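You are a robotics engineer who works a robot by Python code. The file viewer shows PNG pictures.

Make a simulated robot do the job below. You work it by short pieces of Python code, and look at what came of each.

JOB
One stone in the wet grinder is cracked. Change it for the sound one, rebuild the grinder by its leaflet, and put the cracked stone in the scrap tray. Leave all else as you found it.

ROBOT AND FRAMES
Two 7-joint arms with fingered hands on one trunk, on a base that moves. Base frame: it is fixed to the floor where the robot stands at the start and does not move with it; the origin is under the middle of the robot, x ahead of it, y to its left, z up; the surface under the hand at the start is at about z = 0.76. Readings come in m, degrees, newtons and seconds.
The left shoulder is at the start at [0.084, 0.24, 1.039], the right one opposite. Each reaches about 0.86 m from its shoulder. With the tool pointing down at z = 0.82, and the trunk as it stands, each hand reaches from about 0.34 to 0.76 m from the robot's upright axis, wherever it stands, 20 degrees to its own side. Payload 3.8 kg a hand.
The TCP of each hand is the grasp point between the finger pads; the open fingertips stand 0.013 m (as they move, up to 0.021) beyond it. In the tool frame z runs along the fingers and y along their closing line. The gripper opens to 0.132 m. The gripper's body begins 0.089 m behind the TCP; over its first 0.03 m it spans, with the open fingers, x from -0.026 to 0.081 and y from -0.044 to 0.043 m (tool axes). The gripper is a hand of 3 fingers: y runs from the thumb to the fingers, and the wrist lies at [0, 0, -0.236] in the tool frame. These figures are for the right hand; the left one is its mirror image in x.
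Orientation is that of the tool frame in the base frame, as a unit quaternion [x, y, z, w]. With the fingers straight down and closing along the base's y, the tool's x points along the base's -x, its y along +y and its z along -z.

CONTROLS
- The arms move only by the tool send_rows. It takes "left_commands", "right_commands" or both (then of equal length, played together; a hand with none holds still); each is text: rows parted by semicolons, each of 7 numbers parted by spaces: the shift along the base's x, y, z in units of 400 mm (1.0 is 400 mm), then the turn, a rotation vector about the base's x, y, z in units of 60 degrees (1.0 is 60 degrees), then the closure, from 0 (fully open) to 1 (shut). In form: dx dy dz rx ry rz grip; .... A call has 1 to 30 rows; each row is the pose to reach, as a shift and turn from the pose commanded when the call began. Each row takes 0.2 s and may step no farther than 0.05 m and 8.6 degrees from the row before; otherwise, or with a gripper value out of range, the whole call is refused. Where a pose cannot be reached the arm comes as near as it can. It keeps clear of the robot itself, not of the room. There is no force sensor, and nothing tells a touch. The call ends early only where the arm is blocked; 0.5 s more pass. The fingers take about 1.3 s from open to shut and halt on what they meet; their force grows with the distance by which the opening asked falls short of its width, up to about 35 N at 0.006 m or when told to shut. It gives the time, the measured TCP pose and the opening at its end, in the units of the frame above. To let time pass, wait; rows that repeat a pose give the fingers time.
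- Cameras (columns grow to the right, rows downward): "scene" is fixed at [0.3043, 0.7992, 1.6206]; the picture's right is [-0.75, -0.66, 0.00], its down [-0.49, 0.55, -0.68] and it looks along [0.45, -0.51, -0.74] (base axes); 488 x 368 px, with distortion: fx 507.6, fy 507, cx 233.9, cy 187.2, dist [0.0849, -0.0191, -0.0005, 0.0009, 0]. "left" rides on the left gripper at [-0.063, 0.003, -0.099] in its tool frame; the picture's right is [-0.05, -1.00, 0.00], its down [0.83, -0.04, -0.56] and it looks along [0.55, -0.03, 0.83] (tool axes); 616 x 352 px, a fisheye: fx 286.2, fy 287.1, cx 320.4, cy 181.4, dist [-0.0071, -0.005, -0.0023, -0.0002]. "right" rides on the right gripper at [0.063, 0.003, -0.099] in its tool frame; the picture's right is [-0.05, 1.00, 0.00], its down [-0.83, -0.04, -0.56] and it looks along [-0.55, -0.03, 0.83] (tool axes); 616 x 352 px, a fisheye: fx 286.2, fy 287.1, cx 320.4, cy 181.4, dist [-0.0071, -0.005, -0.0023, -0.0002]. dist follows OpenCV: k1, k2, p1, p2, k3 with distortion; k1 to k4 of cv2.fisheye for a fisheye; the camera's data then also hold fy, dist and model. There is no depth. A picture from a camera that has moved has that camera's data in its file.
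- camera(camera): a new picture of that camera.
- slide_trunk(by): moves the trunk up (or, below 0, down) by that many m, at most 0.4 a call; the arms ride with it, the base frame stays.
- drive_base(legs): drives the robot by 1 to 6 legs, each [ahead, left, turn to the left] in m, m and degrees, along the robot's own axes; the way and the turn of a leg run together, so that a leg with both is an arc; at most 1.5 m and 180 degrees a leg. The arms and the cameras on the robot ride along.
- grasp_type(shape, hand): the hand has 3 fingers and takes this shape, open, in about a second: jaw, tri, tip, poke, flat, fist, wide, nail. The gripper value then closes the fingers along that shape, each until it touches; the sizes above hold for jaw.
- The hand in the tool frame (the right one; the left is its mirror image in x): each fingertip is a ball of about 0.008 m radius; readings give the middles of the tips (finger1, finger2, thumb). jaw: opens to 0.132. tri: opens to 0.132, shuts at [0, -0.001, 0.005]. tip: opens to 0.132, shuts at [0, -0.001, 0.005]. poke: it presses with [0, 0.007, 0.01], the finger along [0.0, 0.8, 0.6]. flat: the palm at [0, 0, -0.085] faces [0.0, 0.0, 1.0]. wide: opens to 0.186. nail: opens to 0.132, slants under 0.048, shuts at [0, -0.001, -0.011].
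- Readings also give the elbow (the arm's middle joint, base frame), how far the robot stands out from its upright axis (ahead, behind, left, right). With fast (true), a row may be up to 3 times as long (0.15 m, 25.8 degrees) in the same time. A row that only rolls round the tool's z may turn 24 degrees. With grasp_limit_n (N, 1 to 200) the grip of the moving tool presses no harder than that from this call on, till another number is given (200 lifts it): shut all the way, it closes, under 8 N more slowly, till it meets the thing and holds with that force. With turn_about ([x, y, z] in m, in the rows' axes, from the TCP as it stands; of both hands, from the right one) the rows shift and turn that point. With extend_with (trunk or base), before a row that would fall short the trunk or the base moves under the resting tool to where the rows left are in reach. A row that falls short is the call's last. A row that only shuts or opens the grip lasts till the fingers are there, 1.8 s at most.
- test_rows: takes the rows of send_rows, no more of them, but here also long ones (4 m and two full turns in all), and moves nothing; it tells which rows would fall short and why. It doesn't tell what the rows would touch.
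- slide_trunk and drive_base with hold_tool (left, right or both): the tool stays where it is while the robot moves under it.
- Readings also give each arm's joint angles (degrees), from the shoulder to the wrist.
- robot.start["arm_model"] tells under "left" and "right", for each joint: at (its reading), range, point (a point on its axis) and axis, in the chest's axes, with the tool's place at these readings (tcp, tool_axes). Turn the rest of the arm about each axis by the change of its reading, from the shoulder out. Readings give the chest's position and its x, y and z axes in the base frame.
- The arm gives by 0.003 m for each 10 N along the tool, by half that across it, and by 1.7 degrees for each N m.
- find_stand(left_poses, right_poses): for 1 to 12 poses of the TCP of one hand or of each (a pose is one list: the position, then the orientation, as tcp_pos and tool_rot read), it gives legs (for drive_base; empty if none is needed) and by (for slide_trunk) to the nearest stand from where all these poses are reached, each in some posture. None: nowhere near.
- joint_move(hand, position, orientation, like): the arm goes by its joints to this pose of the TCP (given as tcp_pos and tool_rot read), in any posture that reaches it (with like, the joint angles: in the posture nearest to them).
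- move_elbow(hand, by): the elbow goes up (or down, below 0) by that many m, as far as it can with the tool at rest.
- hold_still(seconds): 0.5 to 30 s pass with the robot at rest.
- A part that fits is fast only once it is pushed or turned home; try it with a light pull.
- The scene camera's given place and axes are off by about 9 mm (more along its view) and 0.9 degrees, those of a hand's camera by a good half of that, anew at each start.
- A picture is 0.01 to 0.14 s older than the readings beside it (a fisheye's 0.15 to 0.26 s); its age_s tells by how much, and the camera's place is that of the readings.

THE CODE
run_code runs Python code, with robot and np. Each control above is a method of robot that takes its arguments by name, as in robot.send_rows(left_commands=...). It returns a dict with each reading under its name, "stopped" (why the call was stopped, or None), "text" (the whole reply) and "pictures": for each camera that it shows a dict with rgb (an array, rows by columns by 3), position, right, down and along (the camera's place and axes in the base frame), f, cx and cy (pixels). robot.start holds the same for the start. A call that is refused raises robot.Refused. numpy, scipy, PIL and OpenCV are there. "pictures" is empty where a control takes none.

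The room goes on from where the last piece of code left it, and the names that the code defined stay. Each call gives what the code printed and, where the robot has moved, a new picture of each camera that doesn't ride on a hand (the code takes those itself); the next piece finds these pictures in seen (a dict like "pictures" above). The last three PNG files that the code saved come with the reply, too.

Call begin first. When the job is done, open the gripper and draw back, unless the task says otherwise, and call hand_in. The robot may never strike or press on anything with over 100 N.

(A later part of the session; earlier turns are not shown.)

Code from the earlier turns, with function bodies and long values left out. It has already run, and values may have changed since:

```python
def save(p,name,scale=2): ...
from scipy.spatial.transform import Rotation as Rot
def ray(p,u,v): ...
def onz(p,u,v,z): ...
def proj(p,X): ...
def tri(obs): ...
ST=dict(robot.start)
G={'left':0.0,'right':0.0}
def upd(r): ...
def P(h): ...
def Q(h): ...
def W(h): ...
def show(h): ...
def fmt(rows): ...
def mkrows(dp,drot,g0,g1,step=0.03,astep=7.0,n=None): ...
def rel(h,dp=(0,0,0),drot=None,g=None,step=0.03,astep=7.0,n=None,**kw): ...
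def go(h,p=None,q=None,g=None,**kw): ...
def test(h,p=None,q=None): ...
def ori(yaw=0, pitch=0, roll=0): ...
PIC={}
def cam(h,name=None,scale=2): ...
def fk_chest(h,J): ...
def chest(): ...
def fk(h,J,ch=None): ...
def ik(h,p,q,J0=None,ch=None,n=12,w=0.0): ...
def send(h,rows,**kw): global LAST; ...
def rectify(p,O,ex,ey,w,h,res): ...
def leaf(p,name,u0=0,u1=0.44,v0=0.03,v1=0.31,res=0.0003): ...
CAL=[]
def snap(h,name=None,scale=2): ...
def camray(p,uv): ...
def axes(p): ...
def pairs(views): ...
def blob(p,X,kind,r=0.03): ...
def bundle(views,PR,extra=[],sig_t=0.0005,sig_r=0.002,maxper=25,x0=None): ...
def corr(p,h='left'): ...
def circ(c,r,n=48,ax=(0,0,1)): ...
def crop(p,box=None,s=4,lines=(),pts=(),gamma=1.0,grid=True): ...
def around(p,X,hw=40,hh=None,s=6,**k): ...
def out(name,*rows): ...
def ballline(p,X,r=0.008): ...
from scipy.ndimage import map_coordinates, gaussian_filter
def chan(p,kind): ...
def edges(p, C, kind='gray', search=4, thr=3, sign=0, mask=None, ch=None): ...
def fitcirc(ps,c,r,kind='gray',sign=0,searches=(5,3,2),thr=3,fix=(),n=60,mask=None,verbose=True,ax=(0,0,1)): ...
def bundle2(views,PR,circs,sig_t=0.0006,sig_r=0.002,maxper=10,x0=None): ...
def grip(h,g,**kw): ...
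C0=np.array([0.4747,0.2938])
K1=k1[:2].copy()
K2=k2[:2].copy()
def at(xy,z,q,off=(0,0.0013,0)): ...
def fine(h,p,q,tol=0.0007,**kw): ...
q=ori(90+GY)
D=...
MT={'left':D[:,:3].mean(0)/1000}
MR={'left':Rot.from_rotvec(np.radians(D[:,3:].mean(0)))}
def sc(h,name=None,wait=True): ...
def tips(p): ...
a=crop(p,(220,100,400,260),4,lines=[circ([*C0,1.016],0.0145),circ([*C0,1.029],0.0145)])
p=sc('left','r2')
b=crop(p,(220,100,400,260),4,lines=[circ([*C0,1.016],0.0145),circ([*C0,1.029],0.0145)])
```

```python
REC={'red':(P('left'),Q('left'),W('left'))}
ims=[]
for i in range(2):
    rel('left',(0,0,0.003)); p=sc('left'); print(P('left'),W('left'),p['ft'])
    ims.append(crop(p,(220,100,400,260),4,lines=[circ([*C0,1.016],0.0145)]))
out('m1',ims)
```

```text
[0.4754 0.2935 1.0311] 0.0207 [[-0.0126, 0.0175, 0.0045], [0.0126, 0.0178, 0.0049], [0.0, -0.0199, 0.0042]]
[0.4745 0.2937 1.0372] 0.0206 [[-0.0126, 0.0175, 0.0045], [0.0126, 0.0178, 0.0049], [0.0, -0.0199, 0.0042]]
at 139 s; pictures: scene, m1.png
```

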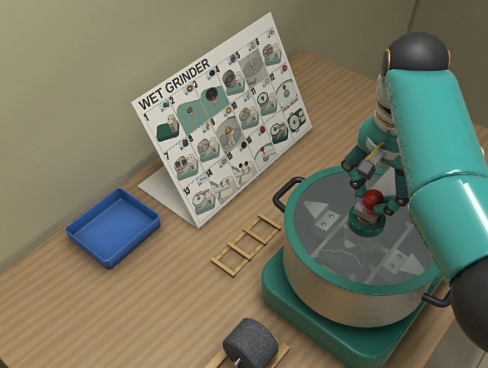

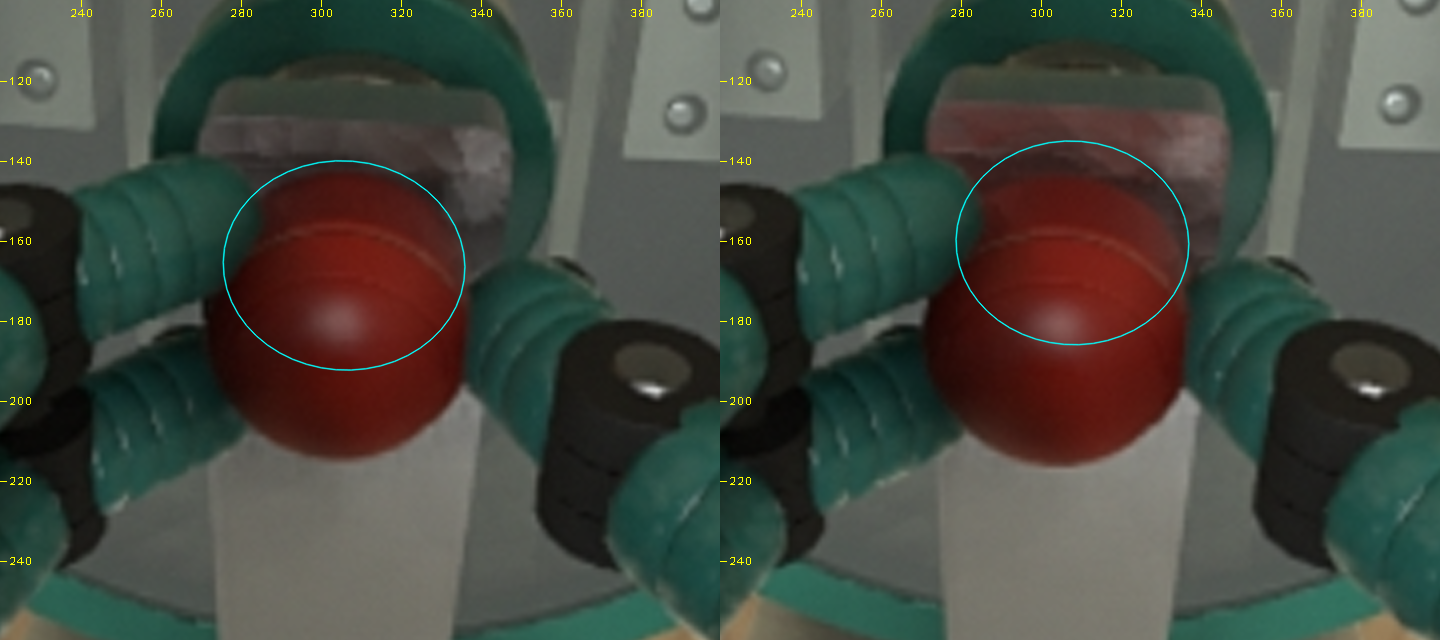

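```python
rel('left',(0,0,0.02),step=0.005); rel('left',(0,0,0.03),step=0.015); p=sc('left','r3'); show('left')
a=crop(p,(220,60,400,240),4,lines=[circ([*C0,1.016],0.006)])
rel('left',(0,0.03,0.0)); p=sc('left','r4')
rel('left',(-0.04,0.08,0.0)); p=sc('left','r5'); save(p,'m2.png')
out('m1',[a,crop(PIC['r4'],(220,60,400,240),4,lines=[circ([*C0,1.016],0.006)])])
```

```text
left t=141.0 p=[0.476  0.2945 1.0876] x=[ 0.032 -0.999 -0.004] y=[-0.999 -0.032 -0.   ] z=[-0.     0.004 -1.   ] w=0.0206 J=[89.1, 81.5, -61.7, 109.5, -74.2, 98.7, 52.1] elb=[0.2675, 0.4996, 1.2714] stop=None
at 144 s; pictures: scene, m2.png, m1.png
```

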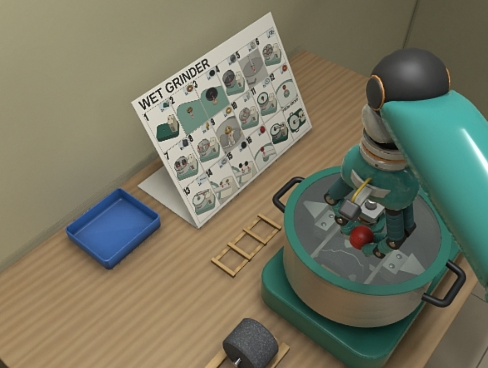

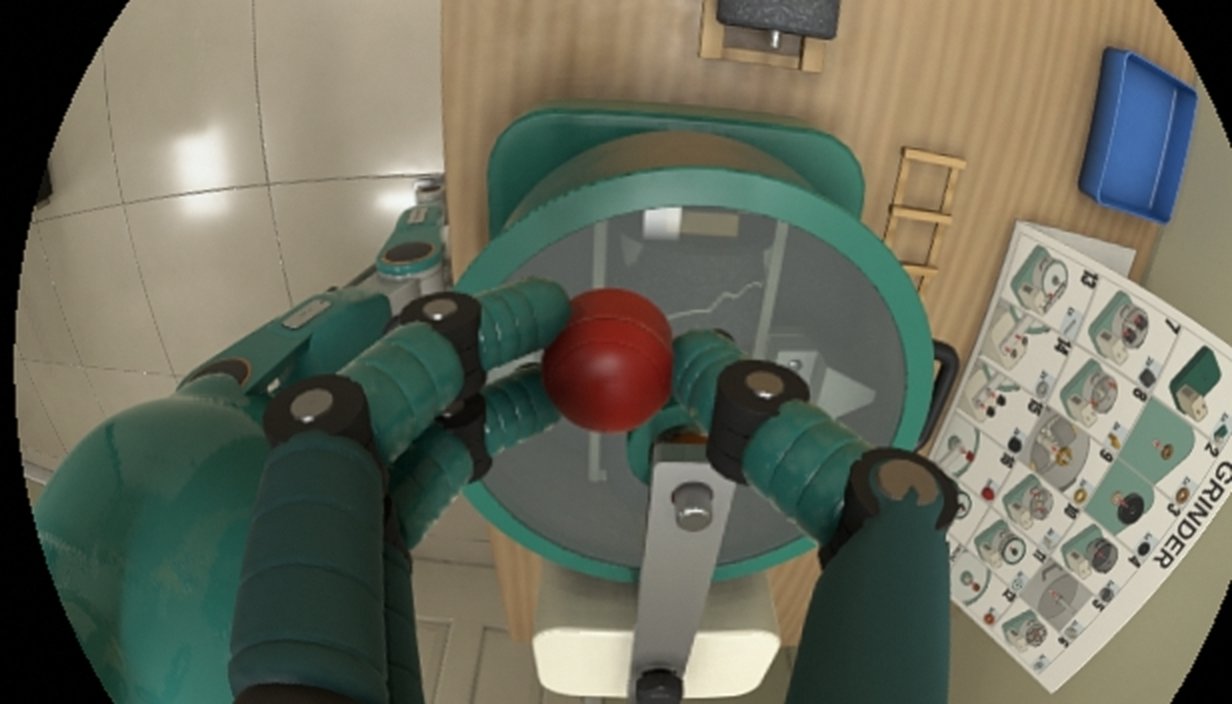

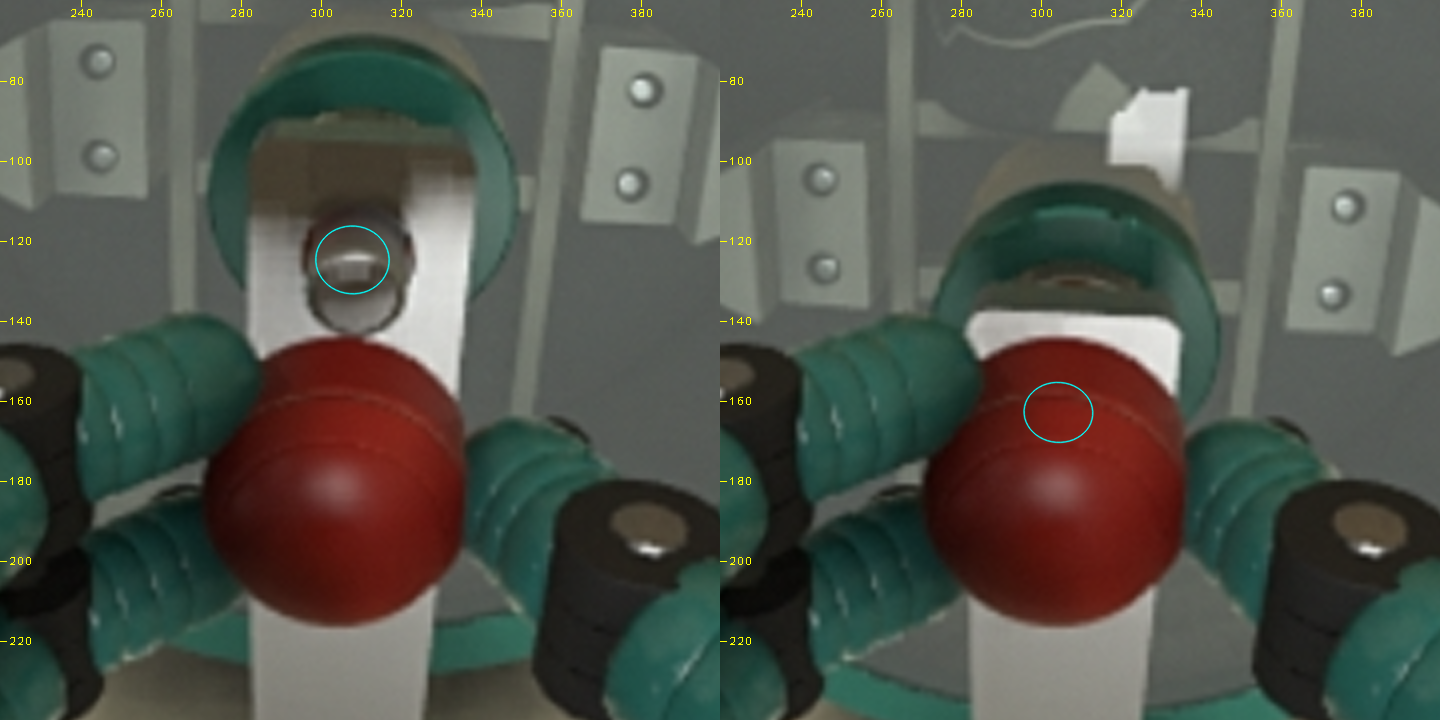

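```python
go('left',(0.42,0.60,1.05),q); p=sc('left','t1'); show('left')
out('m1',crop(p,s=2))
go('left',(0.42,0.60,0.92),q); p=sc('left','t2'); show('left')
out('m2',crop(p,s=2))
```

```text
left t=146.2 p=[0.4207 0.5971 1.0505] x=[ 0.031 -1.    -0.001] y=[-1.    -0.031  0.002] z=[-0.002  0.001 -1.   ] w=0.0214 J=[68.3, 108.3, -64.9, 85.3, -72.2, 88.3, -2.6] elb=[0.1286, 0.5475, 1.2849] stop=None
left t=148.2 p=[0.4178 0.6006 0.9209] x=[ 0.031 -1.    -0.001] y=[-1.    -0.031  0.002] z=[-0.002  0.001 -1.   ] w=0.022 J=[63.4, 103.5, -80.3, 87.0, -72.3, 67.4, -2.8] elb=[0.1436, 0.5481, 1.2634] stop=None
at 148 s; pictures: scene, m1.png, m2.png
```

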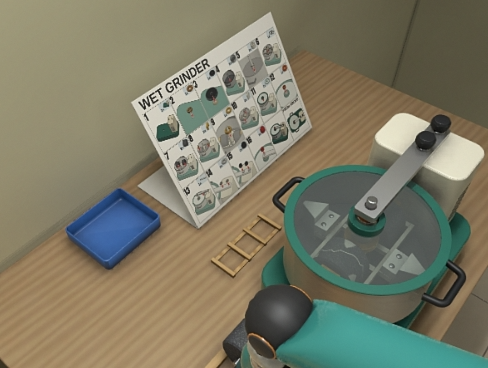

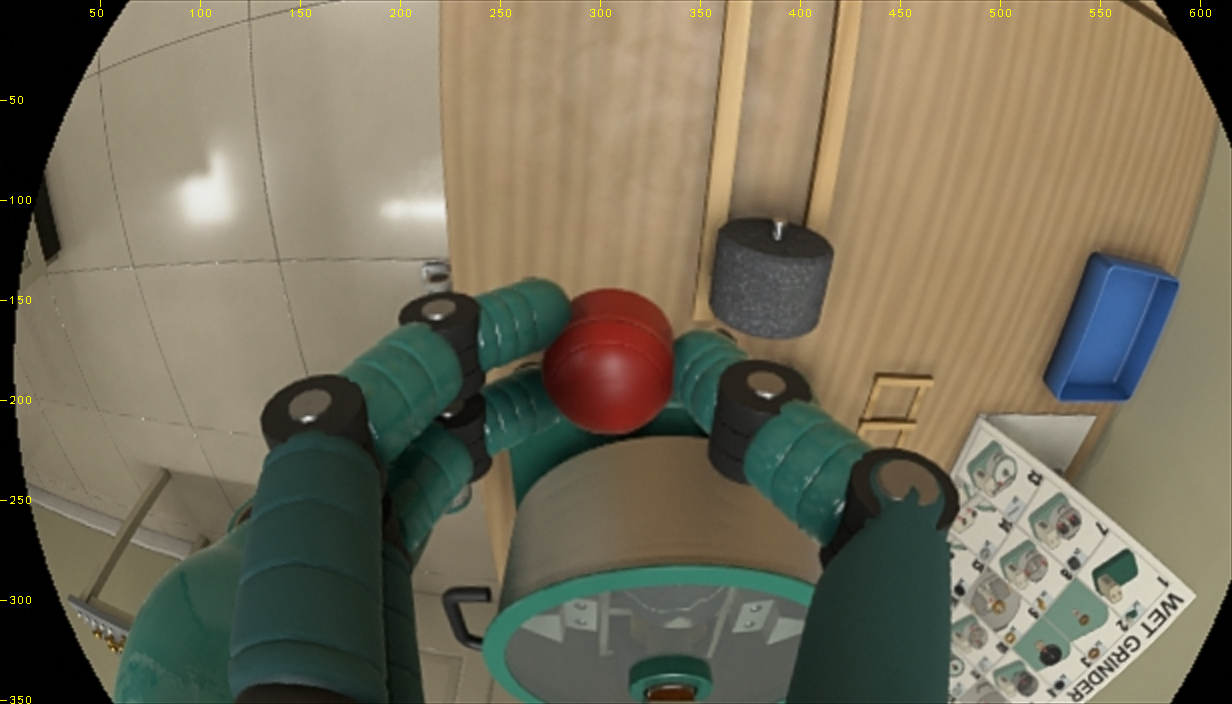

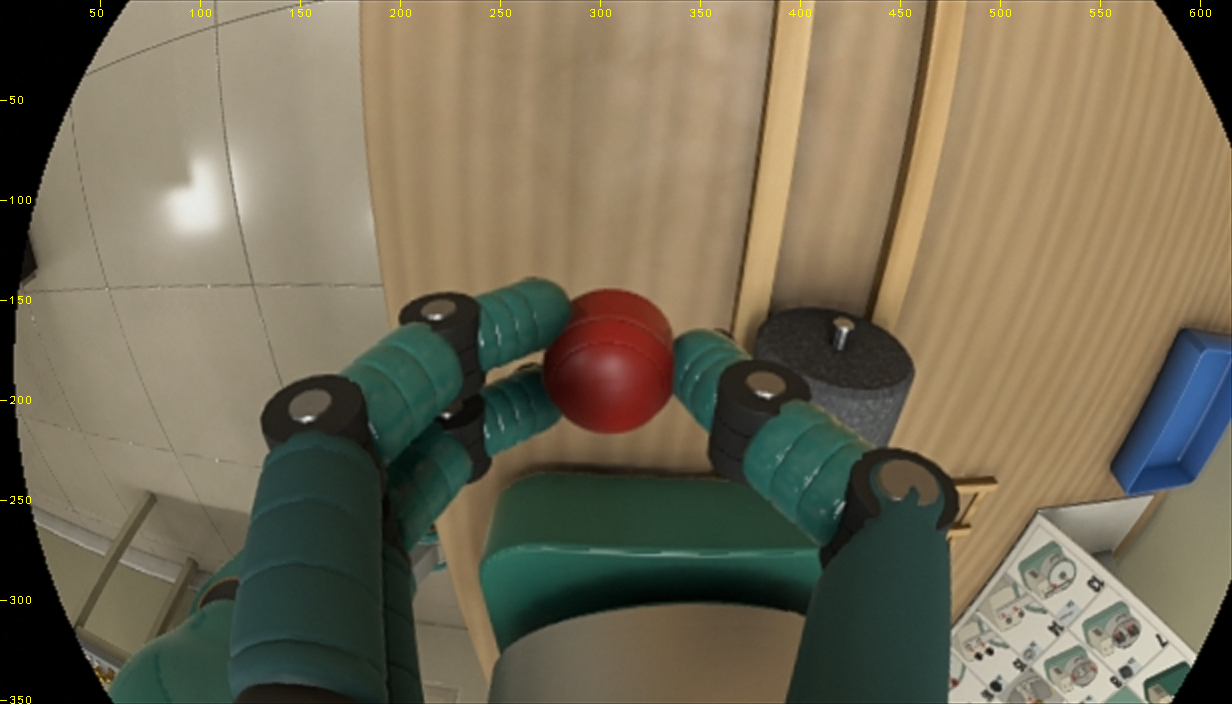

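```python
def topview(p,z,x0,x1,y0,y1,res=0.001):
    # picture up = +x, left = +y
    return rectify(p,np.array([x1,y1,z]),np.array([0,-1.,0]),np.array([-1.,0,0]),y1-y0,x1-x0,res)
def planez(pa,pb,box,zs,res=0.001):
    sc_=[]
    for z in zs:
        a=topview(pa,z,*box,res).mean(-1); b=topview(pb,z,*box,res).mean(-1)
        a=gaussian_filter(a,1)-gaussian_filter(a,6); b=gaussian_filter(b,1)-gaussian_filter(b,6)
        sc_.append((a*b).sum()/np.sqrt((a*a).sum()*(b*b).sum()))
    k=int(np.argmax(sc_)); return zs[k],sc_[k]
rel('left',(-0.05,0.0,0)); p=sc('left','t3')
rel('left',(0.10,0.06,0)); p=sc('left','t4')
zs=np.arange(0.745,0.775,0.0005)
for a,b in [('t2','t3'),('t3','t4'),('t2','t4'),('t1','t4'),('t1','t3')]:
    print(a,b,planez(PIC[a],PIC[b],(0.33,0.46,0.64,0.70),zs),planez(PIC[a],PIC[b],(0.60,0.70,0.62,0.70),zs))
p=corr(PIC['a1']); out('m1',topview(p,0.76,0.25,1.05,0.0,0.85,0.0008))
```

```text
t2 t3 (np.float64(0.762999999999998), np.float64(0.1009252912386344)) (np.float64(0.7534999999999991), np.float64(0.9866384219063208))
t3 t4 (np.float64(0.7584999999999985), np.float64(0.11467299766027998)) (np.float64(0.7564999999999987), np.float64(0.9850169912168639))
t2 t4 (np.float64(0.7569999999999987), np.float64(0.1277476073059754)) (np.float64(0.7594999999999984), np.float64(0.9883103547483245))
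t1 t4 (np.float64(0.7584999999999985), np.float64(0.12684242758773231)) (np.float64(0.7664999999999976), np.float64(0.9849106021560743))
t1 t3 (np.float64(0.7459999999999999), np.float64(0.4084976187518058)) (np.float64(0.7589999999999985), np.float64(0.9821839056328051))
at 151 s; pictures: scene, m1.png
```

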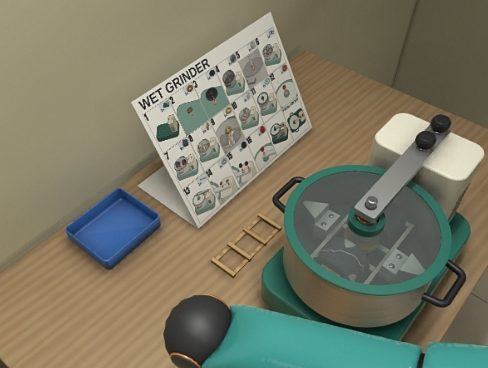

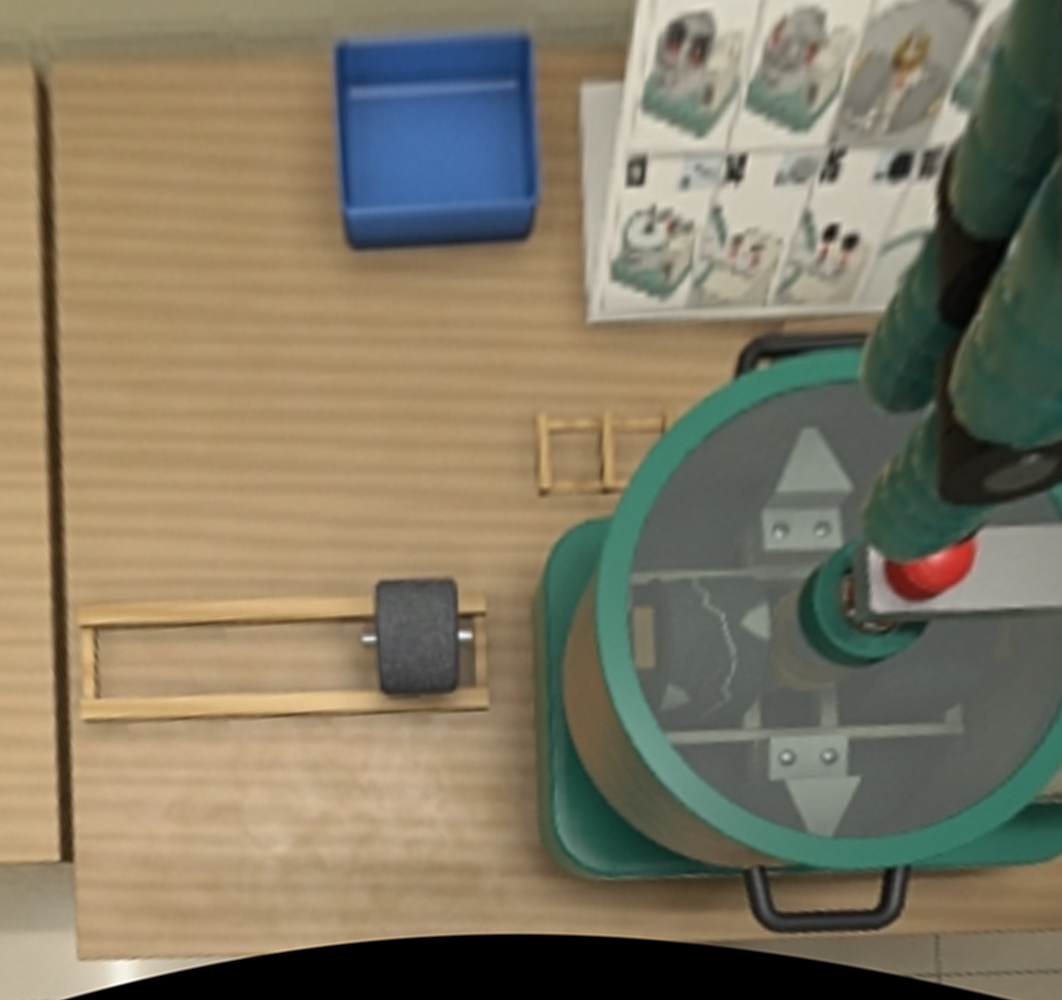

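```python
go('left',(0.425,0.58,0.95),q)
r=upd(robot.drive_base(legs=[[0,0.15,0]])); print(r['stopped'],ST['robot x, y, heading']); show('left')
SPOT={'red':(0.425,0.75),'k1':(0.425,0.702),'k2':(0.425,0.654),'w1':(0.425,0.607),'w2':(0.425,0.562),'ring':(0.425,0.515)}
go('left',at(SPOT['red'],0.80,q),q); p=sc('left'); go('left',at(SPOT['red'],0.782,q),q,step=0.01); p=sc('left'); show('left')
z0=P('left')[2]
for i in range(1,7):
    rel('left',(0,0,-0.002)); p=sc('left'); print(round(z0-0.002*i,4),P('left'),W('left'))
    if P('left')[2]-(z0-0.002*i)>0.0022: break
out('m1',crop(p,s=2))
```

```text
None [0.0696, 0.1526, -0.2]
left t=154.6 p=[0.4248 0.729  0.9505] x=[ 0.031 -1.    -0.001] y=[-1.    -0.031  0.001] z=[-0.001  0.001 -1.   ] w=0.021 J=[64.2, 104.6, -75.5, 90.3, -73.6, 72.1, 1.2] elb=[0.1414, 0.6978, 1.27] stop=None
short by [0.0013 0.0018 0.0043]
short by [-0.0004 -0.0006 -0.0054]
left t=159.1 p=[0.4261 0.7497 0.777 ] x=[ 0.031 -1.    -0.   ] y=[-1.    -0.031  0.002] z=[-0.002  0.    -1.   ] w=0.021 J=[49.8, 88.6, -80.7, 76.1, -74.8, 52.8, -3.8] elb=[0.1887, 0.6935, 1.1861] stop=None
0.775 [0.4266 0.7491 0.7741] 0.021
0.773 [0.4268 0.7486 0.773 ] 0.0211
0.771 [0.4267 0.7492 0.7731] 0.021
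0.769 [0.4268 0.7493 0.7729] 0.0211
at 163 s; pictures: scene, m1.png
```

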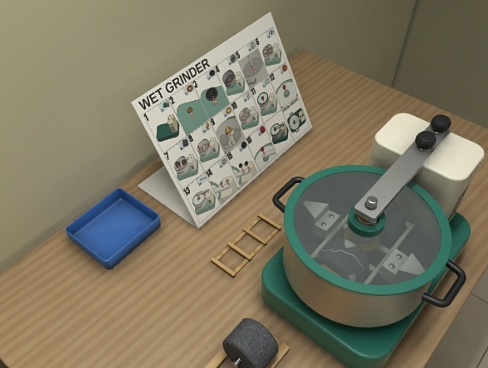

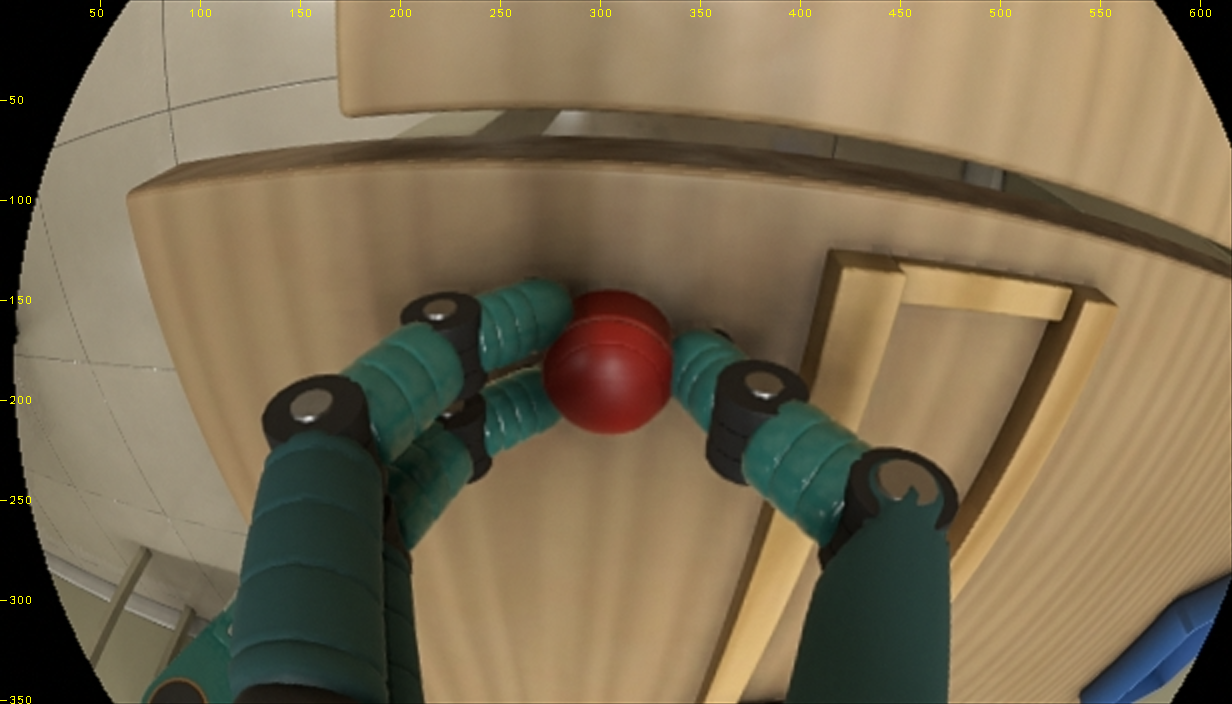

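```python
TZ=0.759
CMD={'left':[np.array([0.4265,0.7493,0.769]),Q('left')],'right':[P('right'),Q('right')]}
def resync(h): CMD[h]=[P(h),Q(h)]
def send(h,rows,**kw):
    global LAST
    r=upd(robot.send_rows(**{h+'_commands':fmt(rows)},**kw)); G[h]=rows[-1][2]; LAST=r
    head=r['text'].split('time:')[0].strip()
    CMD[h]=[CMD[h][0]+rows[-1][0],Rot.from_rotvec(rows[-1][1])*CMD[h][1]]
    e=P(h)-CMD[h][0]; ea=np.degrees((Q(h)*CMD[h][1].inv()).magnitude())
    if head: print('MSG',head[:400])
    if r['stopped']: print('STOPPED',r['stopped'])
    if np.linalg.norm(e)>0.005 or ea>2: print('off by',e,round(ea,1))
    if r['stopped'] or np.linalg.norm(e)>0.015 or ea>5:
        resync(h); raise RuntimeError('move fell short')
    return r
def go(h,p=None,q=None,g=None,**kw):
    dp=np.zeros(3) if p is None else np.array(p,float)-CMD[h][0]
    dr=None if q is None else q*CMD[h][1].inv()
    return rel(h,dp,dr,g,**kw)
def err(h): return (P(h)-CMD[h][0])*1000, np.degrees((Q(h)*CMD[h][1].inv()).as_rotvec())
def rep(h='left',tag=''):
    e,a=err(h); print(tag,'p',P(h),'e_mm',e.round(1),'e_deg',a.round(2),'w',W(h))
def settle(h,name=None,tol=0.0006,gain=0.7):
    # free air only: trim the command so that the measured pose meets the aim
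    aim=[CMD[h][0].copy(),CMD[h][1]]; p=sc(h); e=P(h)-aim[0]; a=(Q(h)*aim[1].inv()).as_rotvec()
    if np.linalg.norm(e)>2*tol or np.degrees(np.linalg.norm(a))>0.4:
        rel(h,-gain*e,Rot.from_rotvec(-gain*a)); CMD[h]=aim; p=sc(h)
    if name: PIC[name]=p
    return p
rel('left',(0,0,0.004)); p=sc('left'); PUT={'red':(P('left'),Q('left'))}; rep()
grip('left',0.68); p=sc('left','redput'); rep()
a=crop(p,(220,100,400,260),4,lines=[circ([*SPOT['red'],TZ],0.0145)])
rel('left',(0,0,0.04),step=0.012); p=sc('left'); rep()
out('m1',[a,crop(p,(220,80,400,240),4,lines=[circ([*SPOT['red'],TZ],0.0145)])])
```

```text
p [0.4267 0.7492 0.773 ] e_mm [ 0.2 -0.1  0. ] e_deg [-0.    0.02 -0.  ] w 0.0211
 p [0.4274 0.75   0.776 ] e_mm [0.9 0.7 3. ] e_deg [-0.03  0.29 -0.01] w 0.0428
 p [0.4253 0.7504 0.8123] e_mm [-1.2  1.1 -0.7] e_deg [-0.08  0.32  0.01] w 0.0434
at 168 s; pictures: scene, m1.png
```

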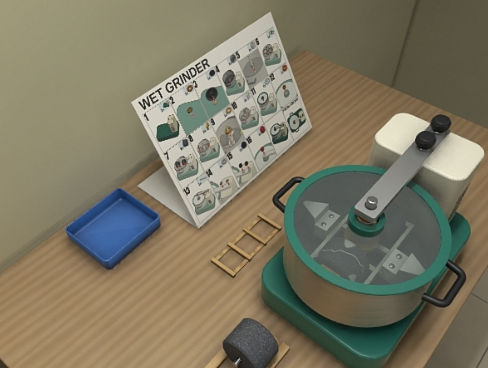

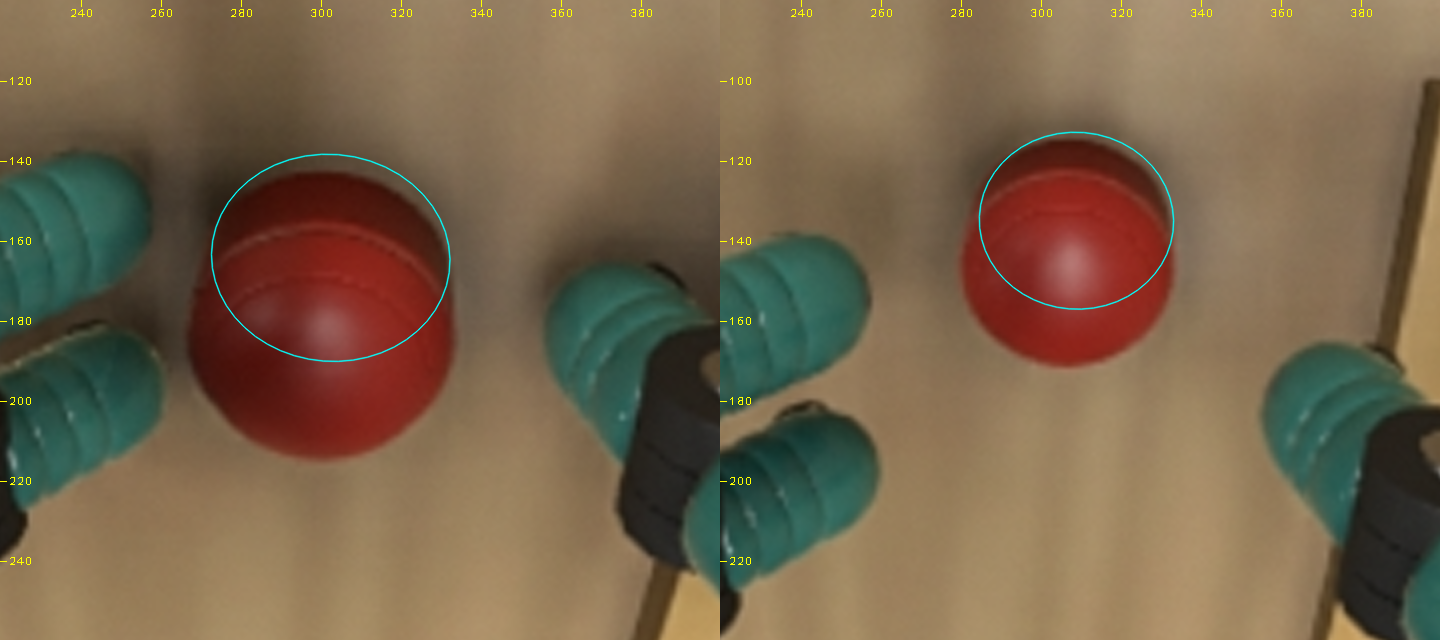

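```python
def travel(h,xy,z,q,g=None,zs=1.10,off=(0,0.0013,0),**kw):
    c=CMD[h][0]; t=at(xy,z,q,off); zz=max(zs,z)
    if c[2]<zz-0.002: go(h,[c[0],c[1],zz],**kw)
    go(h,[t[0],t[1],zz],q,g,astep=8,**kw)
    if zz>z+0.001: go(h,t,q,**kw)
travel('left',K1,1.07,q,g=0.6); p=settle('left'); rep(); print(ST['left_joint angles'],ST['left_elbow'],ST['chest position'])
x,_=fitcirc([p],[*K1,1.040],0.0122,'log',-1,searches=(3,2),thr=1,fix=(2,3),mask=np.ones((352,616)))
out('m1',crop(p,(220,80,400,260),5,gamma=0.7,lines=[circ([*K1,1.040],0.0122),circ([*K2,1.040],0.0122)]))
```

```text
p [0.4811 0.1234 1.0711] e_mm [ 0.  -0.8  1.1] e_deg [0.02 0.12 0.09] w 0.0517
[104.1, 31.8, -69.0, 90.0, -78.6, 96.0, 82.9] [0.4044, 0.4102, 1.2713] [0.0482, 0.1501, 1.1854]
circle [0.4806 0.1232 1.04   0.0122] n [15] med 0.11
at 178 s; pictures: scene, m1.png
```

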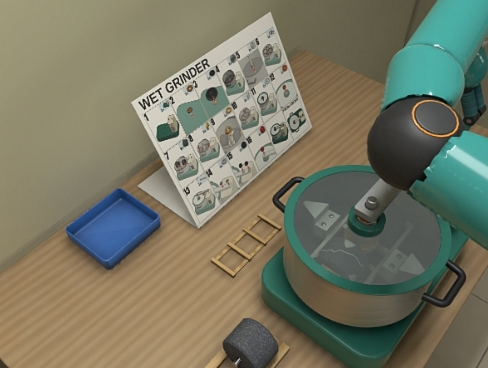

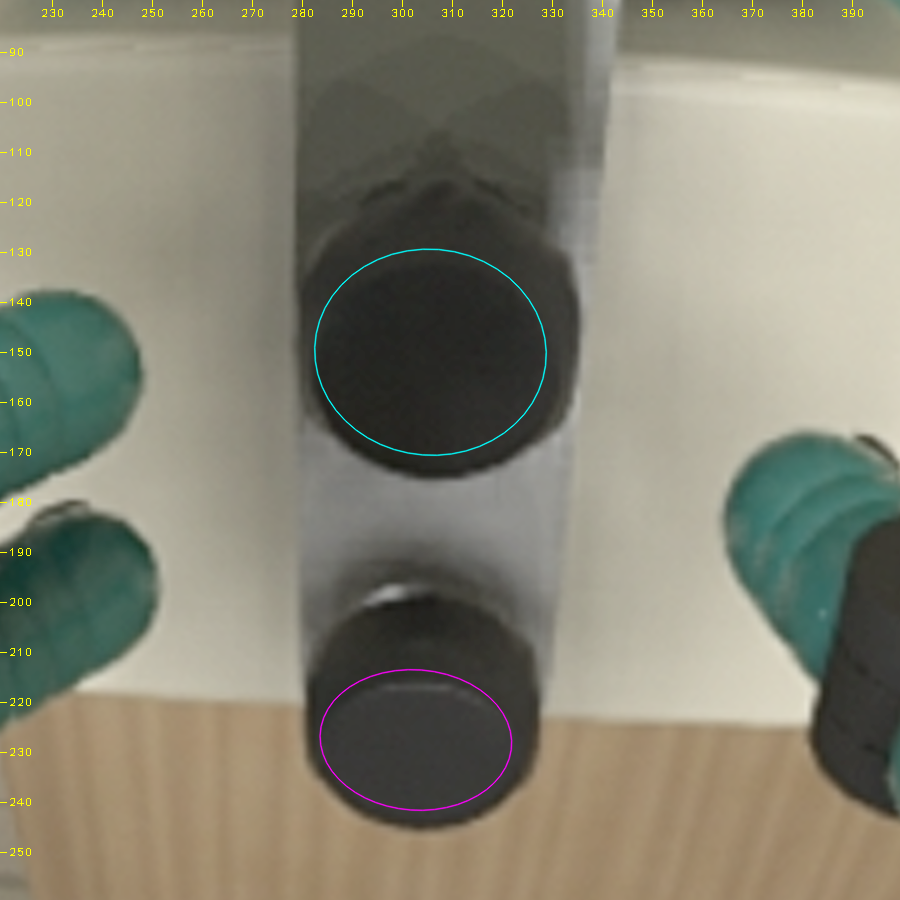

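```python
def pulltest(h,n=2,d=0.003):
    ims=[]
    for i in range(n):
        rel(h,(0,0,d)); p=sc(h); rep(h); ims.append(crop(p,(220,100,400,260),4,gamma=0.7))
    return ims
go('left',at(K1+[0.0004,-0.0003],1.035,q),q,step=0.012); p=sc('left','k1a'); rep()
grip('left',1.0,grasp_limit_n=15); p=sc('left','k1b'); rep(); print(p['ft']); REC['k1']=(P('left'),Q('left'),W('left'))
a=crop(p,(220,100,400,260),4,gamma=0.7)
ims=pulltest('left')
out('m1',[crop(PIC['k1a'],(220,100,400,260),4,gamma=0.7),a],ims)
```

```text
p [0.482  0.124  1.0354] e_mm [0.5 0.1 0.4] e_deg [0.01 0.13 0.05] w 0.0517
 p [0.4818 0.1241 1.0354] e_mm [0.2 0.2 0.4] e_deg [-0.01  0.1   0.08] w 0.0244
[[-0.012, 0.0208, 0.0045], [0.0118, 0.0205, 0.0048], [0.0005, -0.0205, 0.0035]]
 p [0.4826 0.1248 1.036 ] e_mm [ 1.   0.8 -2. ] e_deg [-0.01  0.19  0.11] w 0.0237
 p [0.4824 0.1235 1.0377] e_mm [ 0.9 -0.4 -3.3] e_deg [0.09 0.18 0.09] w 0.0228
at 184 s; pictures: scene, m1.png
```

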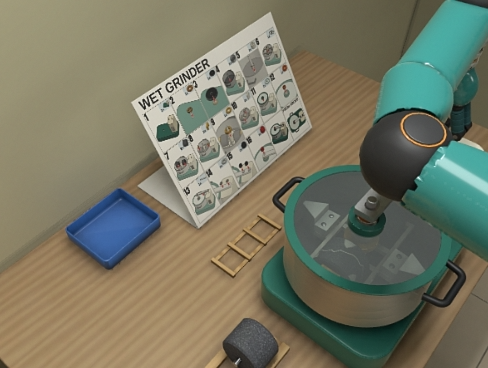

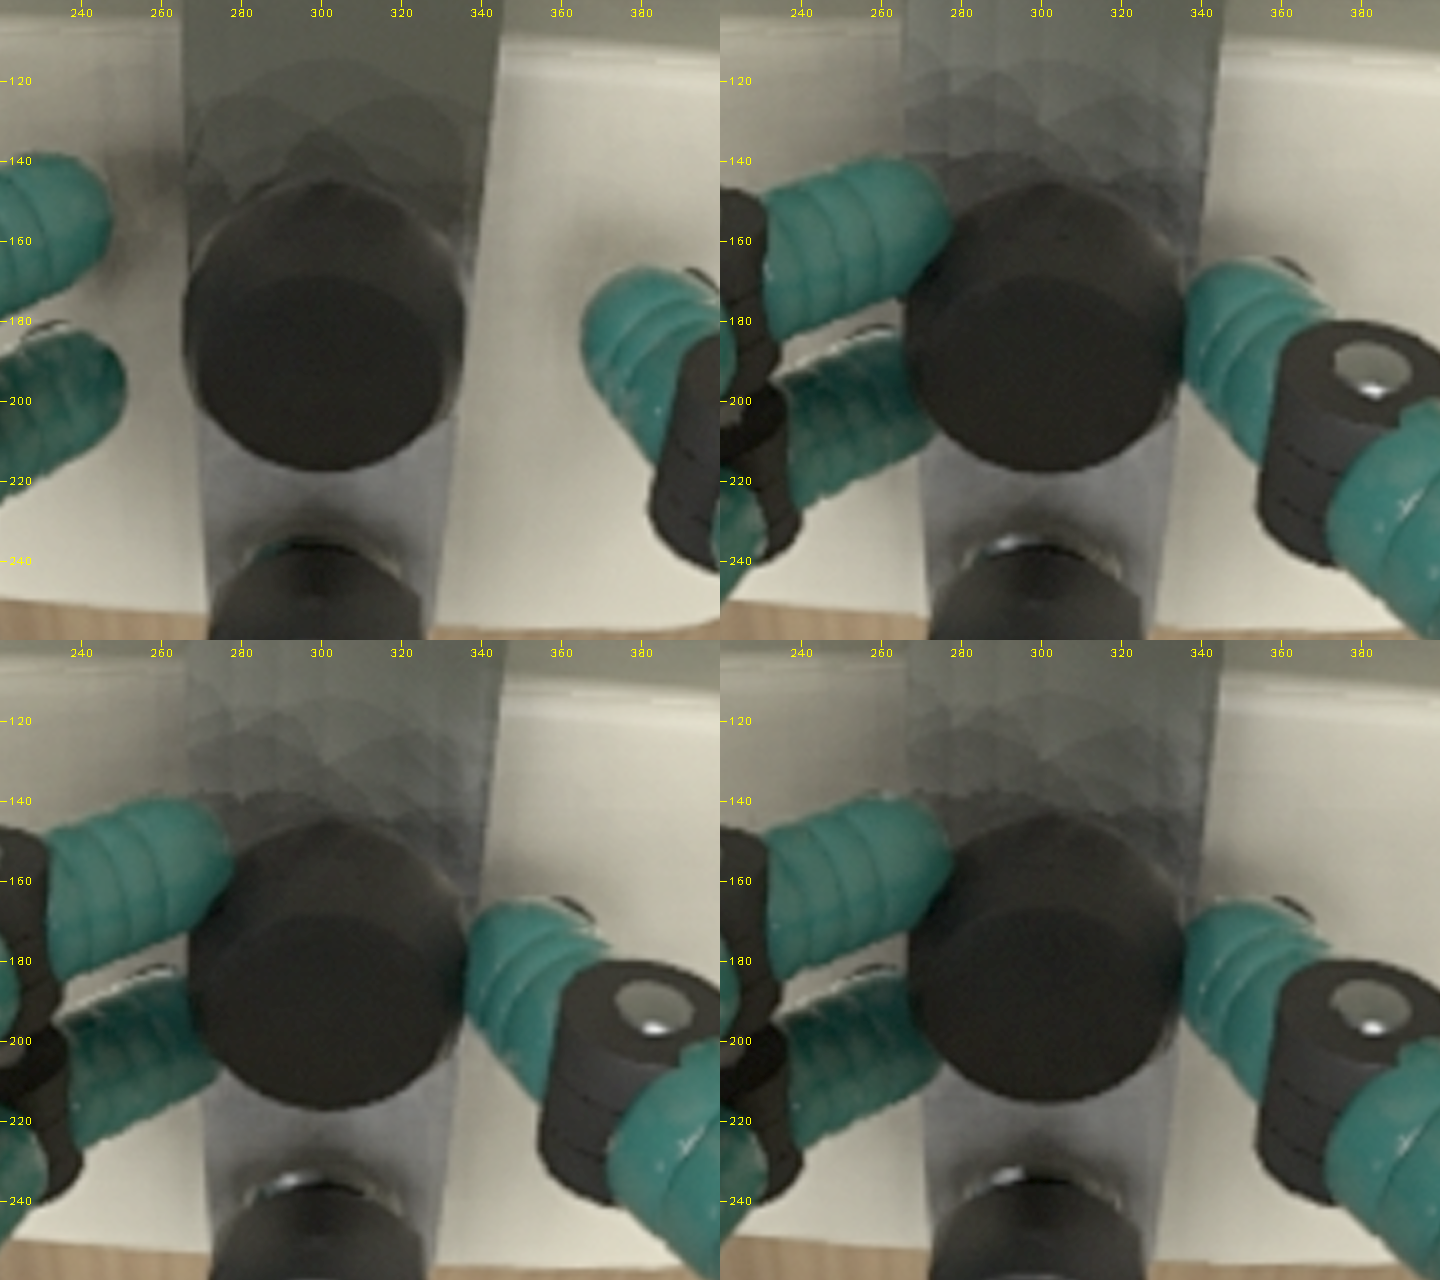

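```python
rel('left',(0,0,-0.005)); p=sc('left'); rep()
ims=[crop(p,(220,100,400,260),4,gamma=0.7)]
def roll(h,deg,dz=0,off=(0,0.0013,0),astep=10,**kw):
    # turn about the vertical through the held thing's axis
    c,R=CMD[h]; o=R.apply(off); n=int(np.ceil(abs(deg)/astep)); rows=[]
    for i in range(1,n+1):
        r=Rot.from_euler('z',deg*i/n,degrees=True); rows.append((o-r.apply(o)+[0,0,dz*i/n],r.as_rotvec(),G[h]))
    return send(h,rows,**kw)
for i in range(3):
    roll('left',10,astep=5); p=sc('left'); rep(); ims.append(crop(p,(220,100,400,260),4,gamma=0.7))
out('m1',ims[:2],ims[2:])
```

```text
p [0.4827 0.1247 1.0352] e_mm [ 1.2  0.8 -0.8] e_deg [-0.11  0.14  0.04] w 0.0231
 p [0.4827 0.1244 1.0357] e_mm [ 1.2  0.2 -0.3] e_deg [ 0.04  0.17 -0.06] w 0.0231
 p [0.4821 0.1247 1.0365] e_mm [0.7 0.3 0.5] e_deg [-0.31 -0.14 -0.26] w 0.0231
 p [0.4809 0.125  1.0366] e_mm [-0.4  0.4  0.6] e_deg [-0.44 -0.15 -0.26] w 0.0231
at 189 s; pictures: scene, m1.png
```

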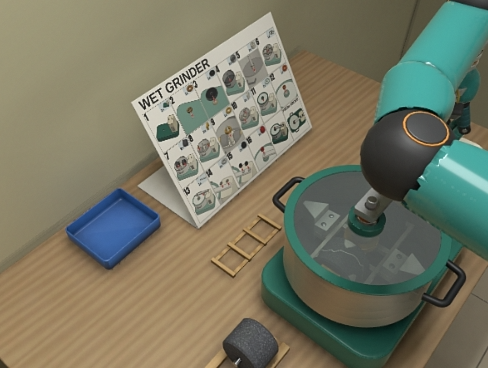

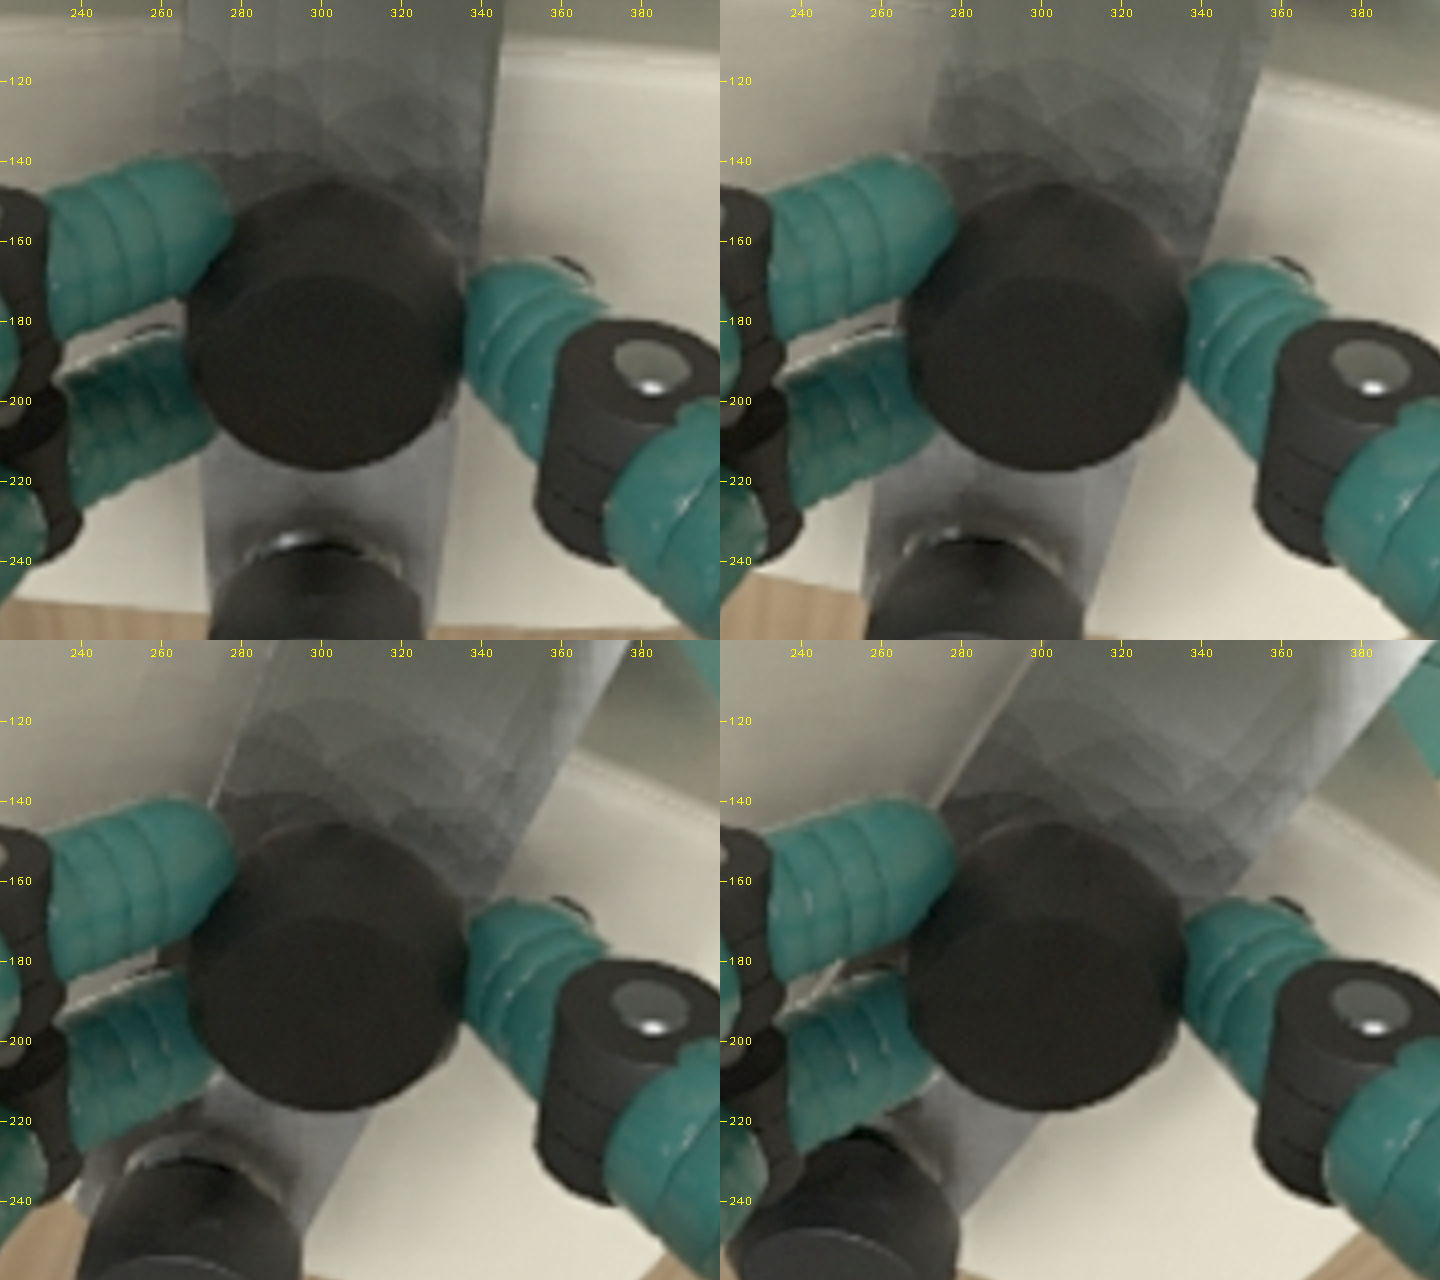

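```python
roll('left',50,astep=6); p=sc('left'); rep(); print(ST['left_joint angles']); a=crop(p,(220,100,400,260),4,gamma=0.7)
ims=pulltest('left',2,0.0025)
out('m1',[a],ims)
```

```text
p [0.4801 0.1263 1.0359] e_mm [-0.3  1.1 -0.1] e_deg [-0.61 -0.5  -0.3 ] w 0.025
[103.7, 33.1, -74.8, 93.2, -79.3, 89.1, 163.3]
 p [0.4801 0.1262 1.0363] e_mm [-0.3  1.  -2.2] e_deg [-0.58 -0.5  -0.34] w 0.0249
 p [0.4802 0.126  1.0372] e_mm [-0.3  0.8 -3.8] e_deg [-0.52 -0.47 -0.46] w 0.0249
at 194 s; pictures: scene, m1.png
```

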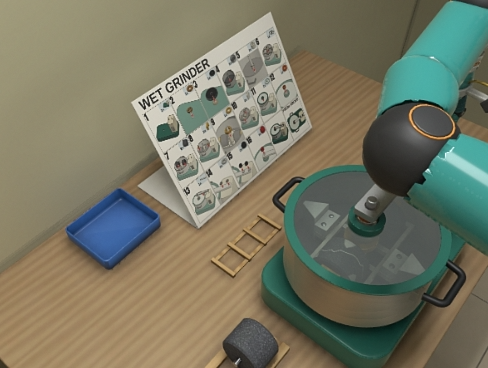

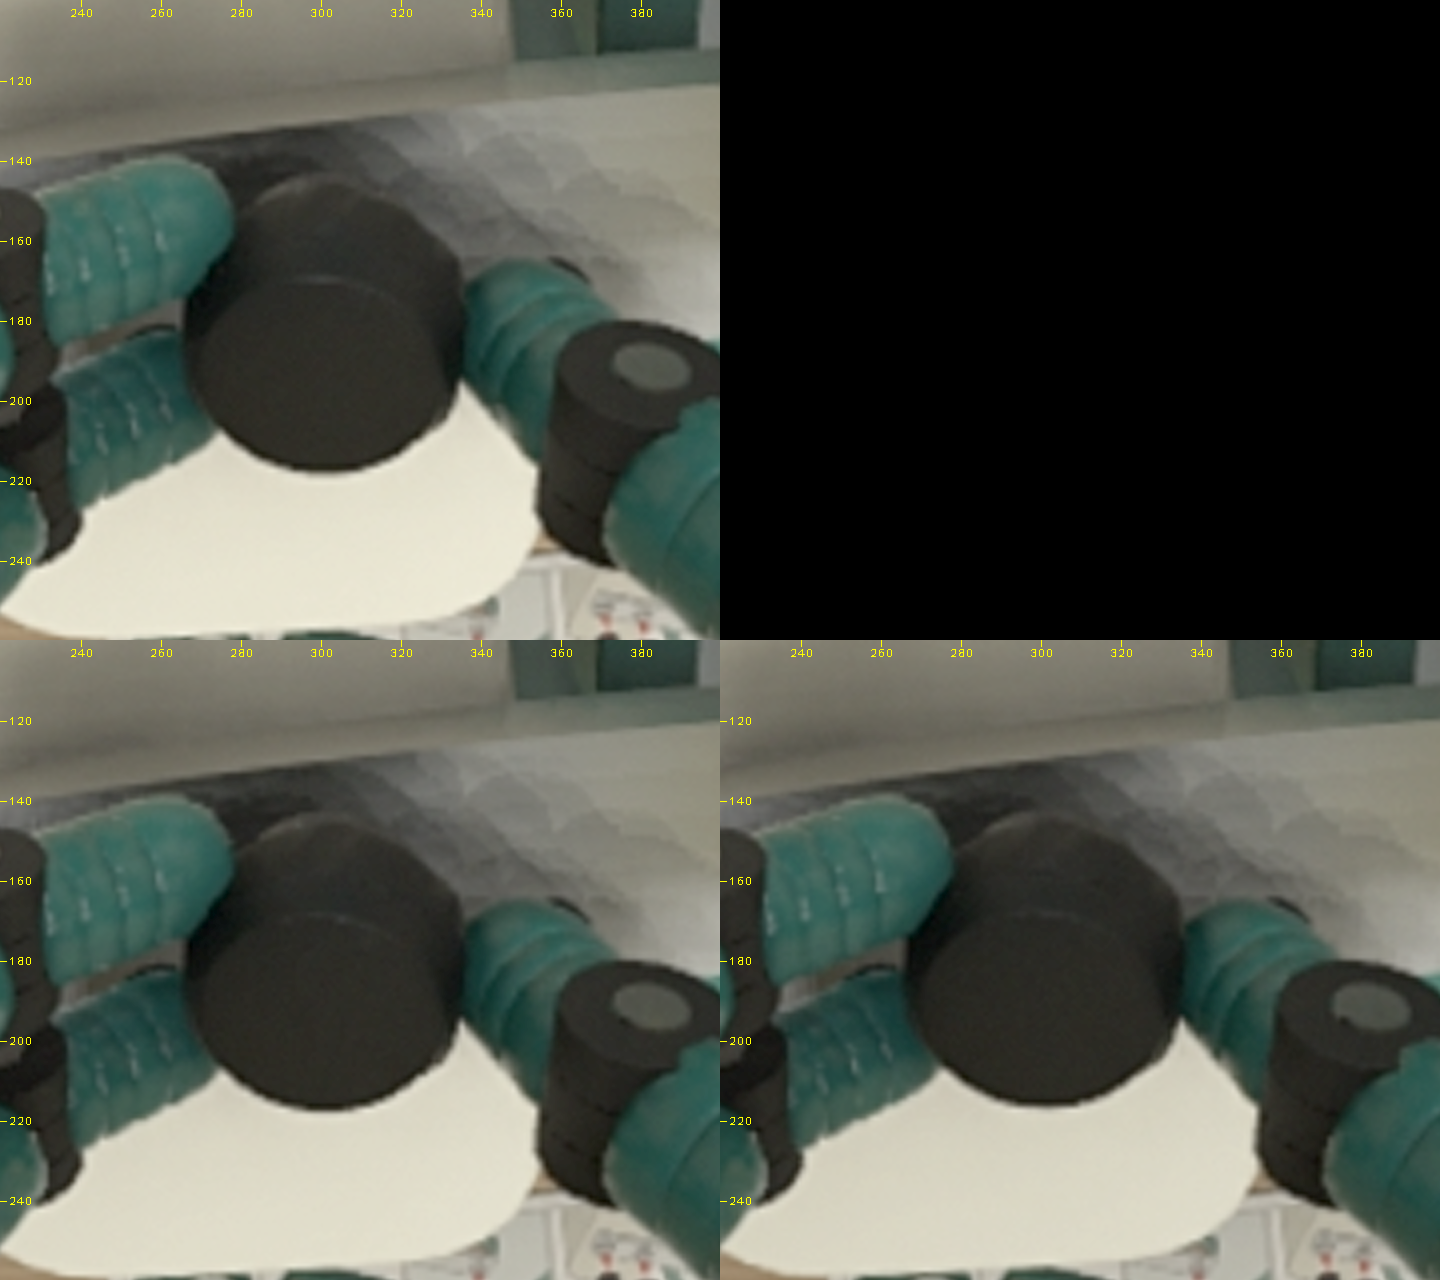

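```python
rel('left',(0,0,-0.005)); grip('left',0.62); p=sc('left','k1c'); rep()
rel('left',(0,0,0.03)); go('left',at(K1,1.07,q),q,astep=15); p=settle('left','k1d')
a=crop(p,(240,100,380,260),5,gamma=0.6,lines=[circ([*K1,1.0415],0.0122),circ([*K2,1.0415],0.0122)])
q2=Rot.from_euler('y',-25,degrees=True)*ori(170)
go('left',(0.45,0.10,1.09),q2,astep=8); p=sc('left','k1e')
b=crop(p,(220,70,400,230),5,gamma=0.6,lines=[circ([*K1,1.0415],0.0122),circ([*K2,1.0415],0.0122)])
out('m1',[a,b])
```

```text
p [0.4823 0.1299 1.037 ] e_mm [1.9 4.7 1. ] e_deg [-0.97 -0.79  0.25] w 0.0501
at 204 s; pictures: scene, m1.png
```

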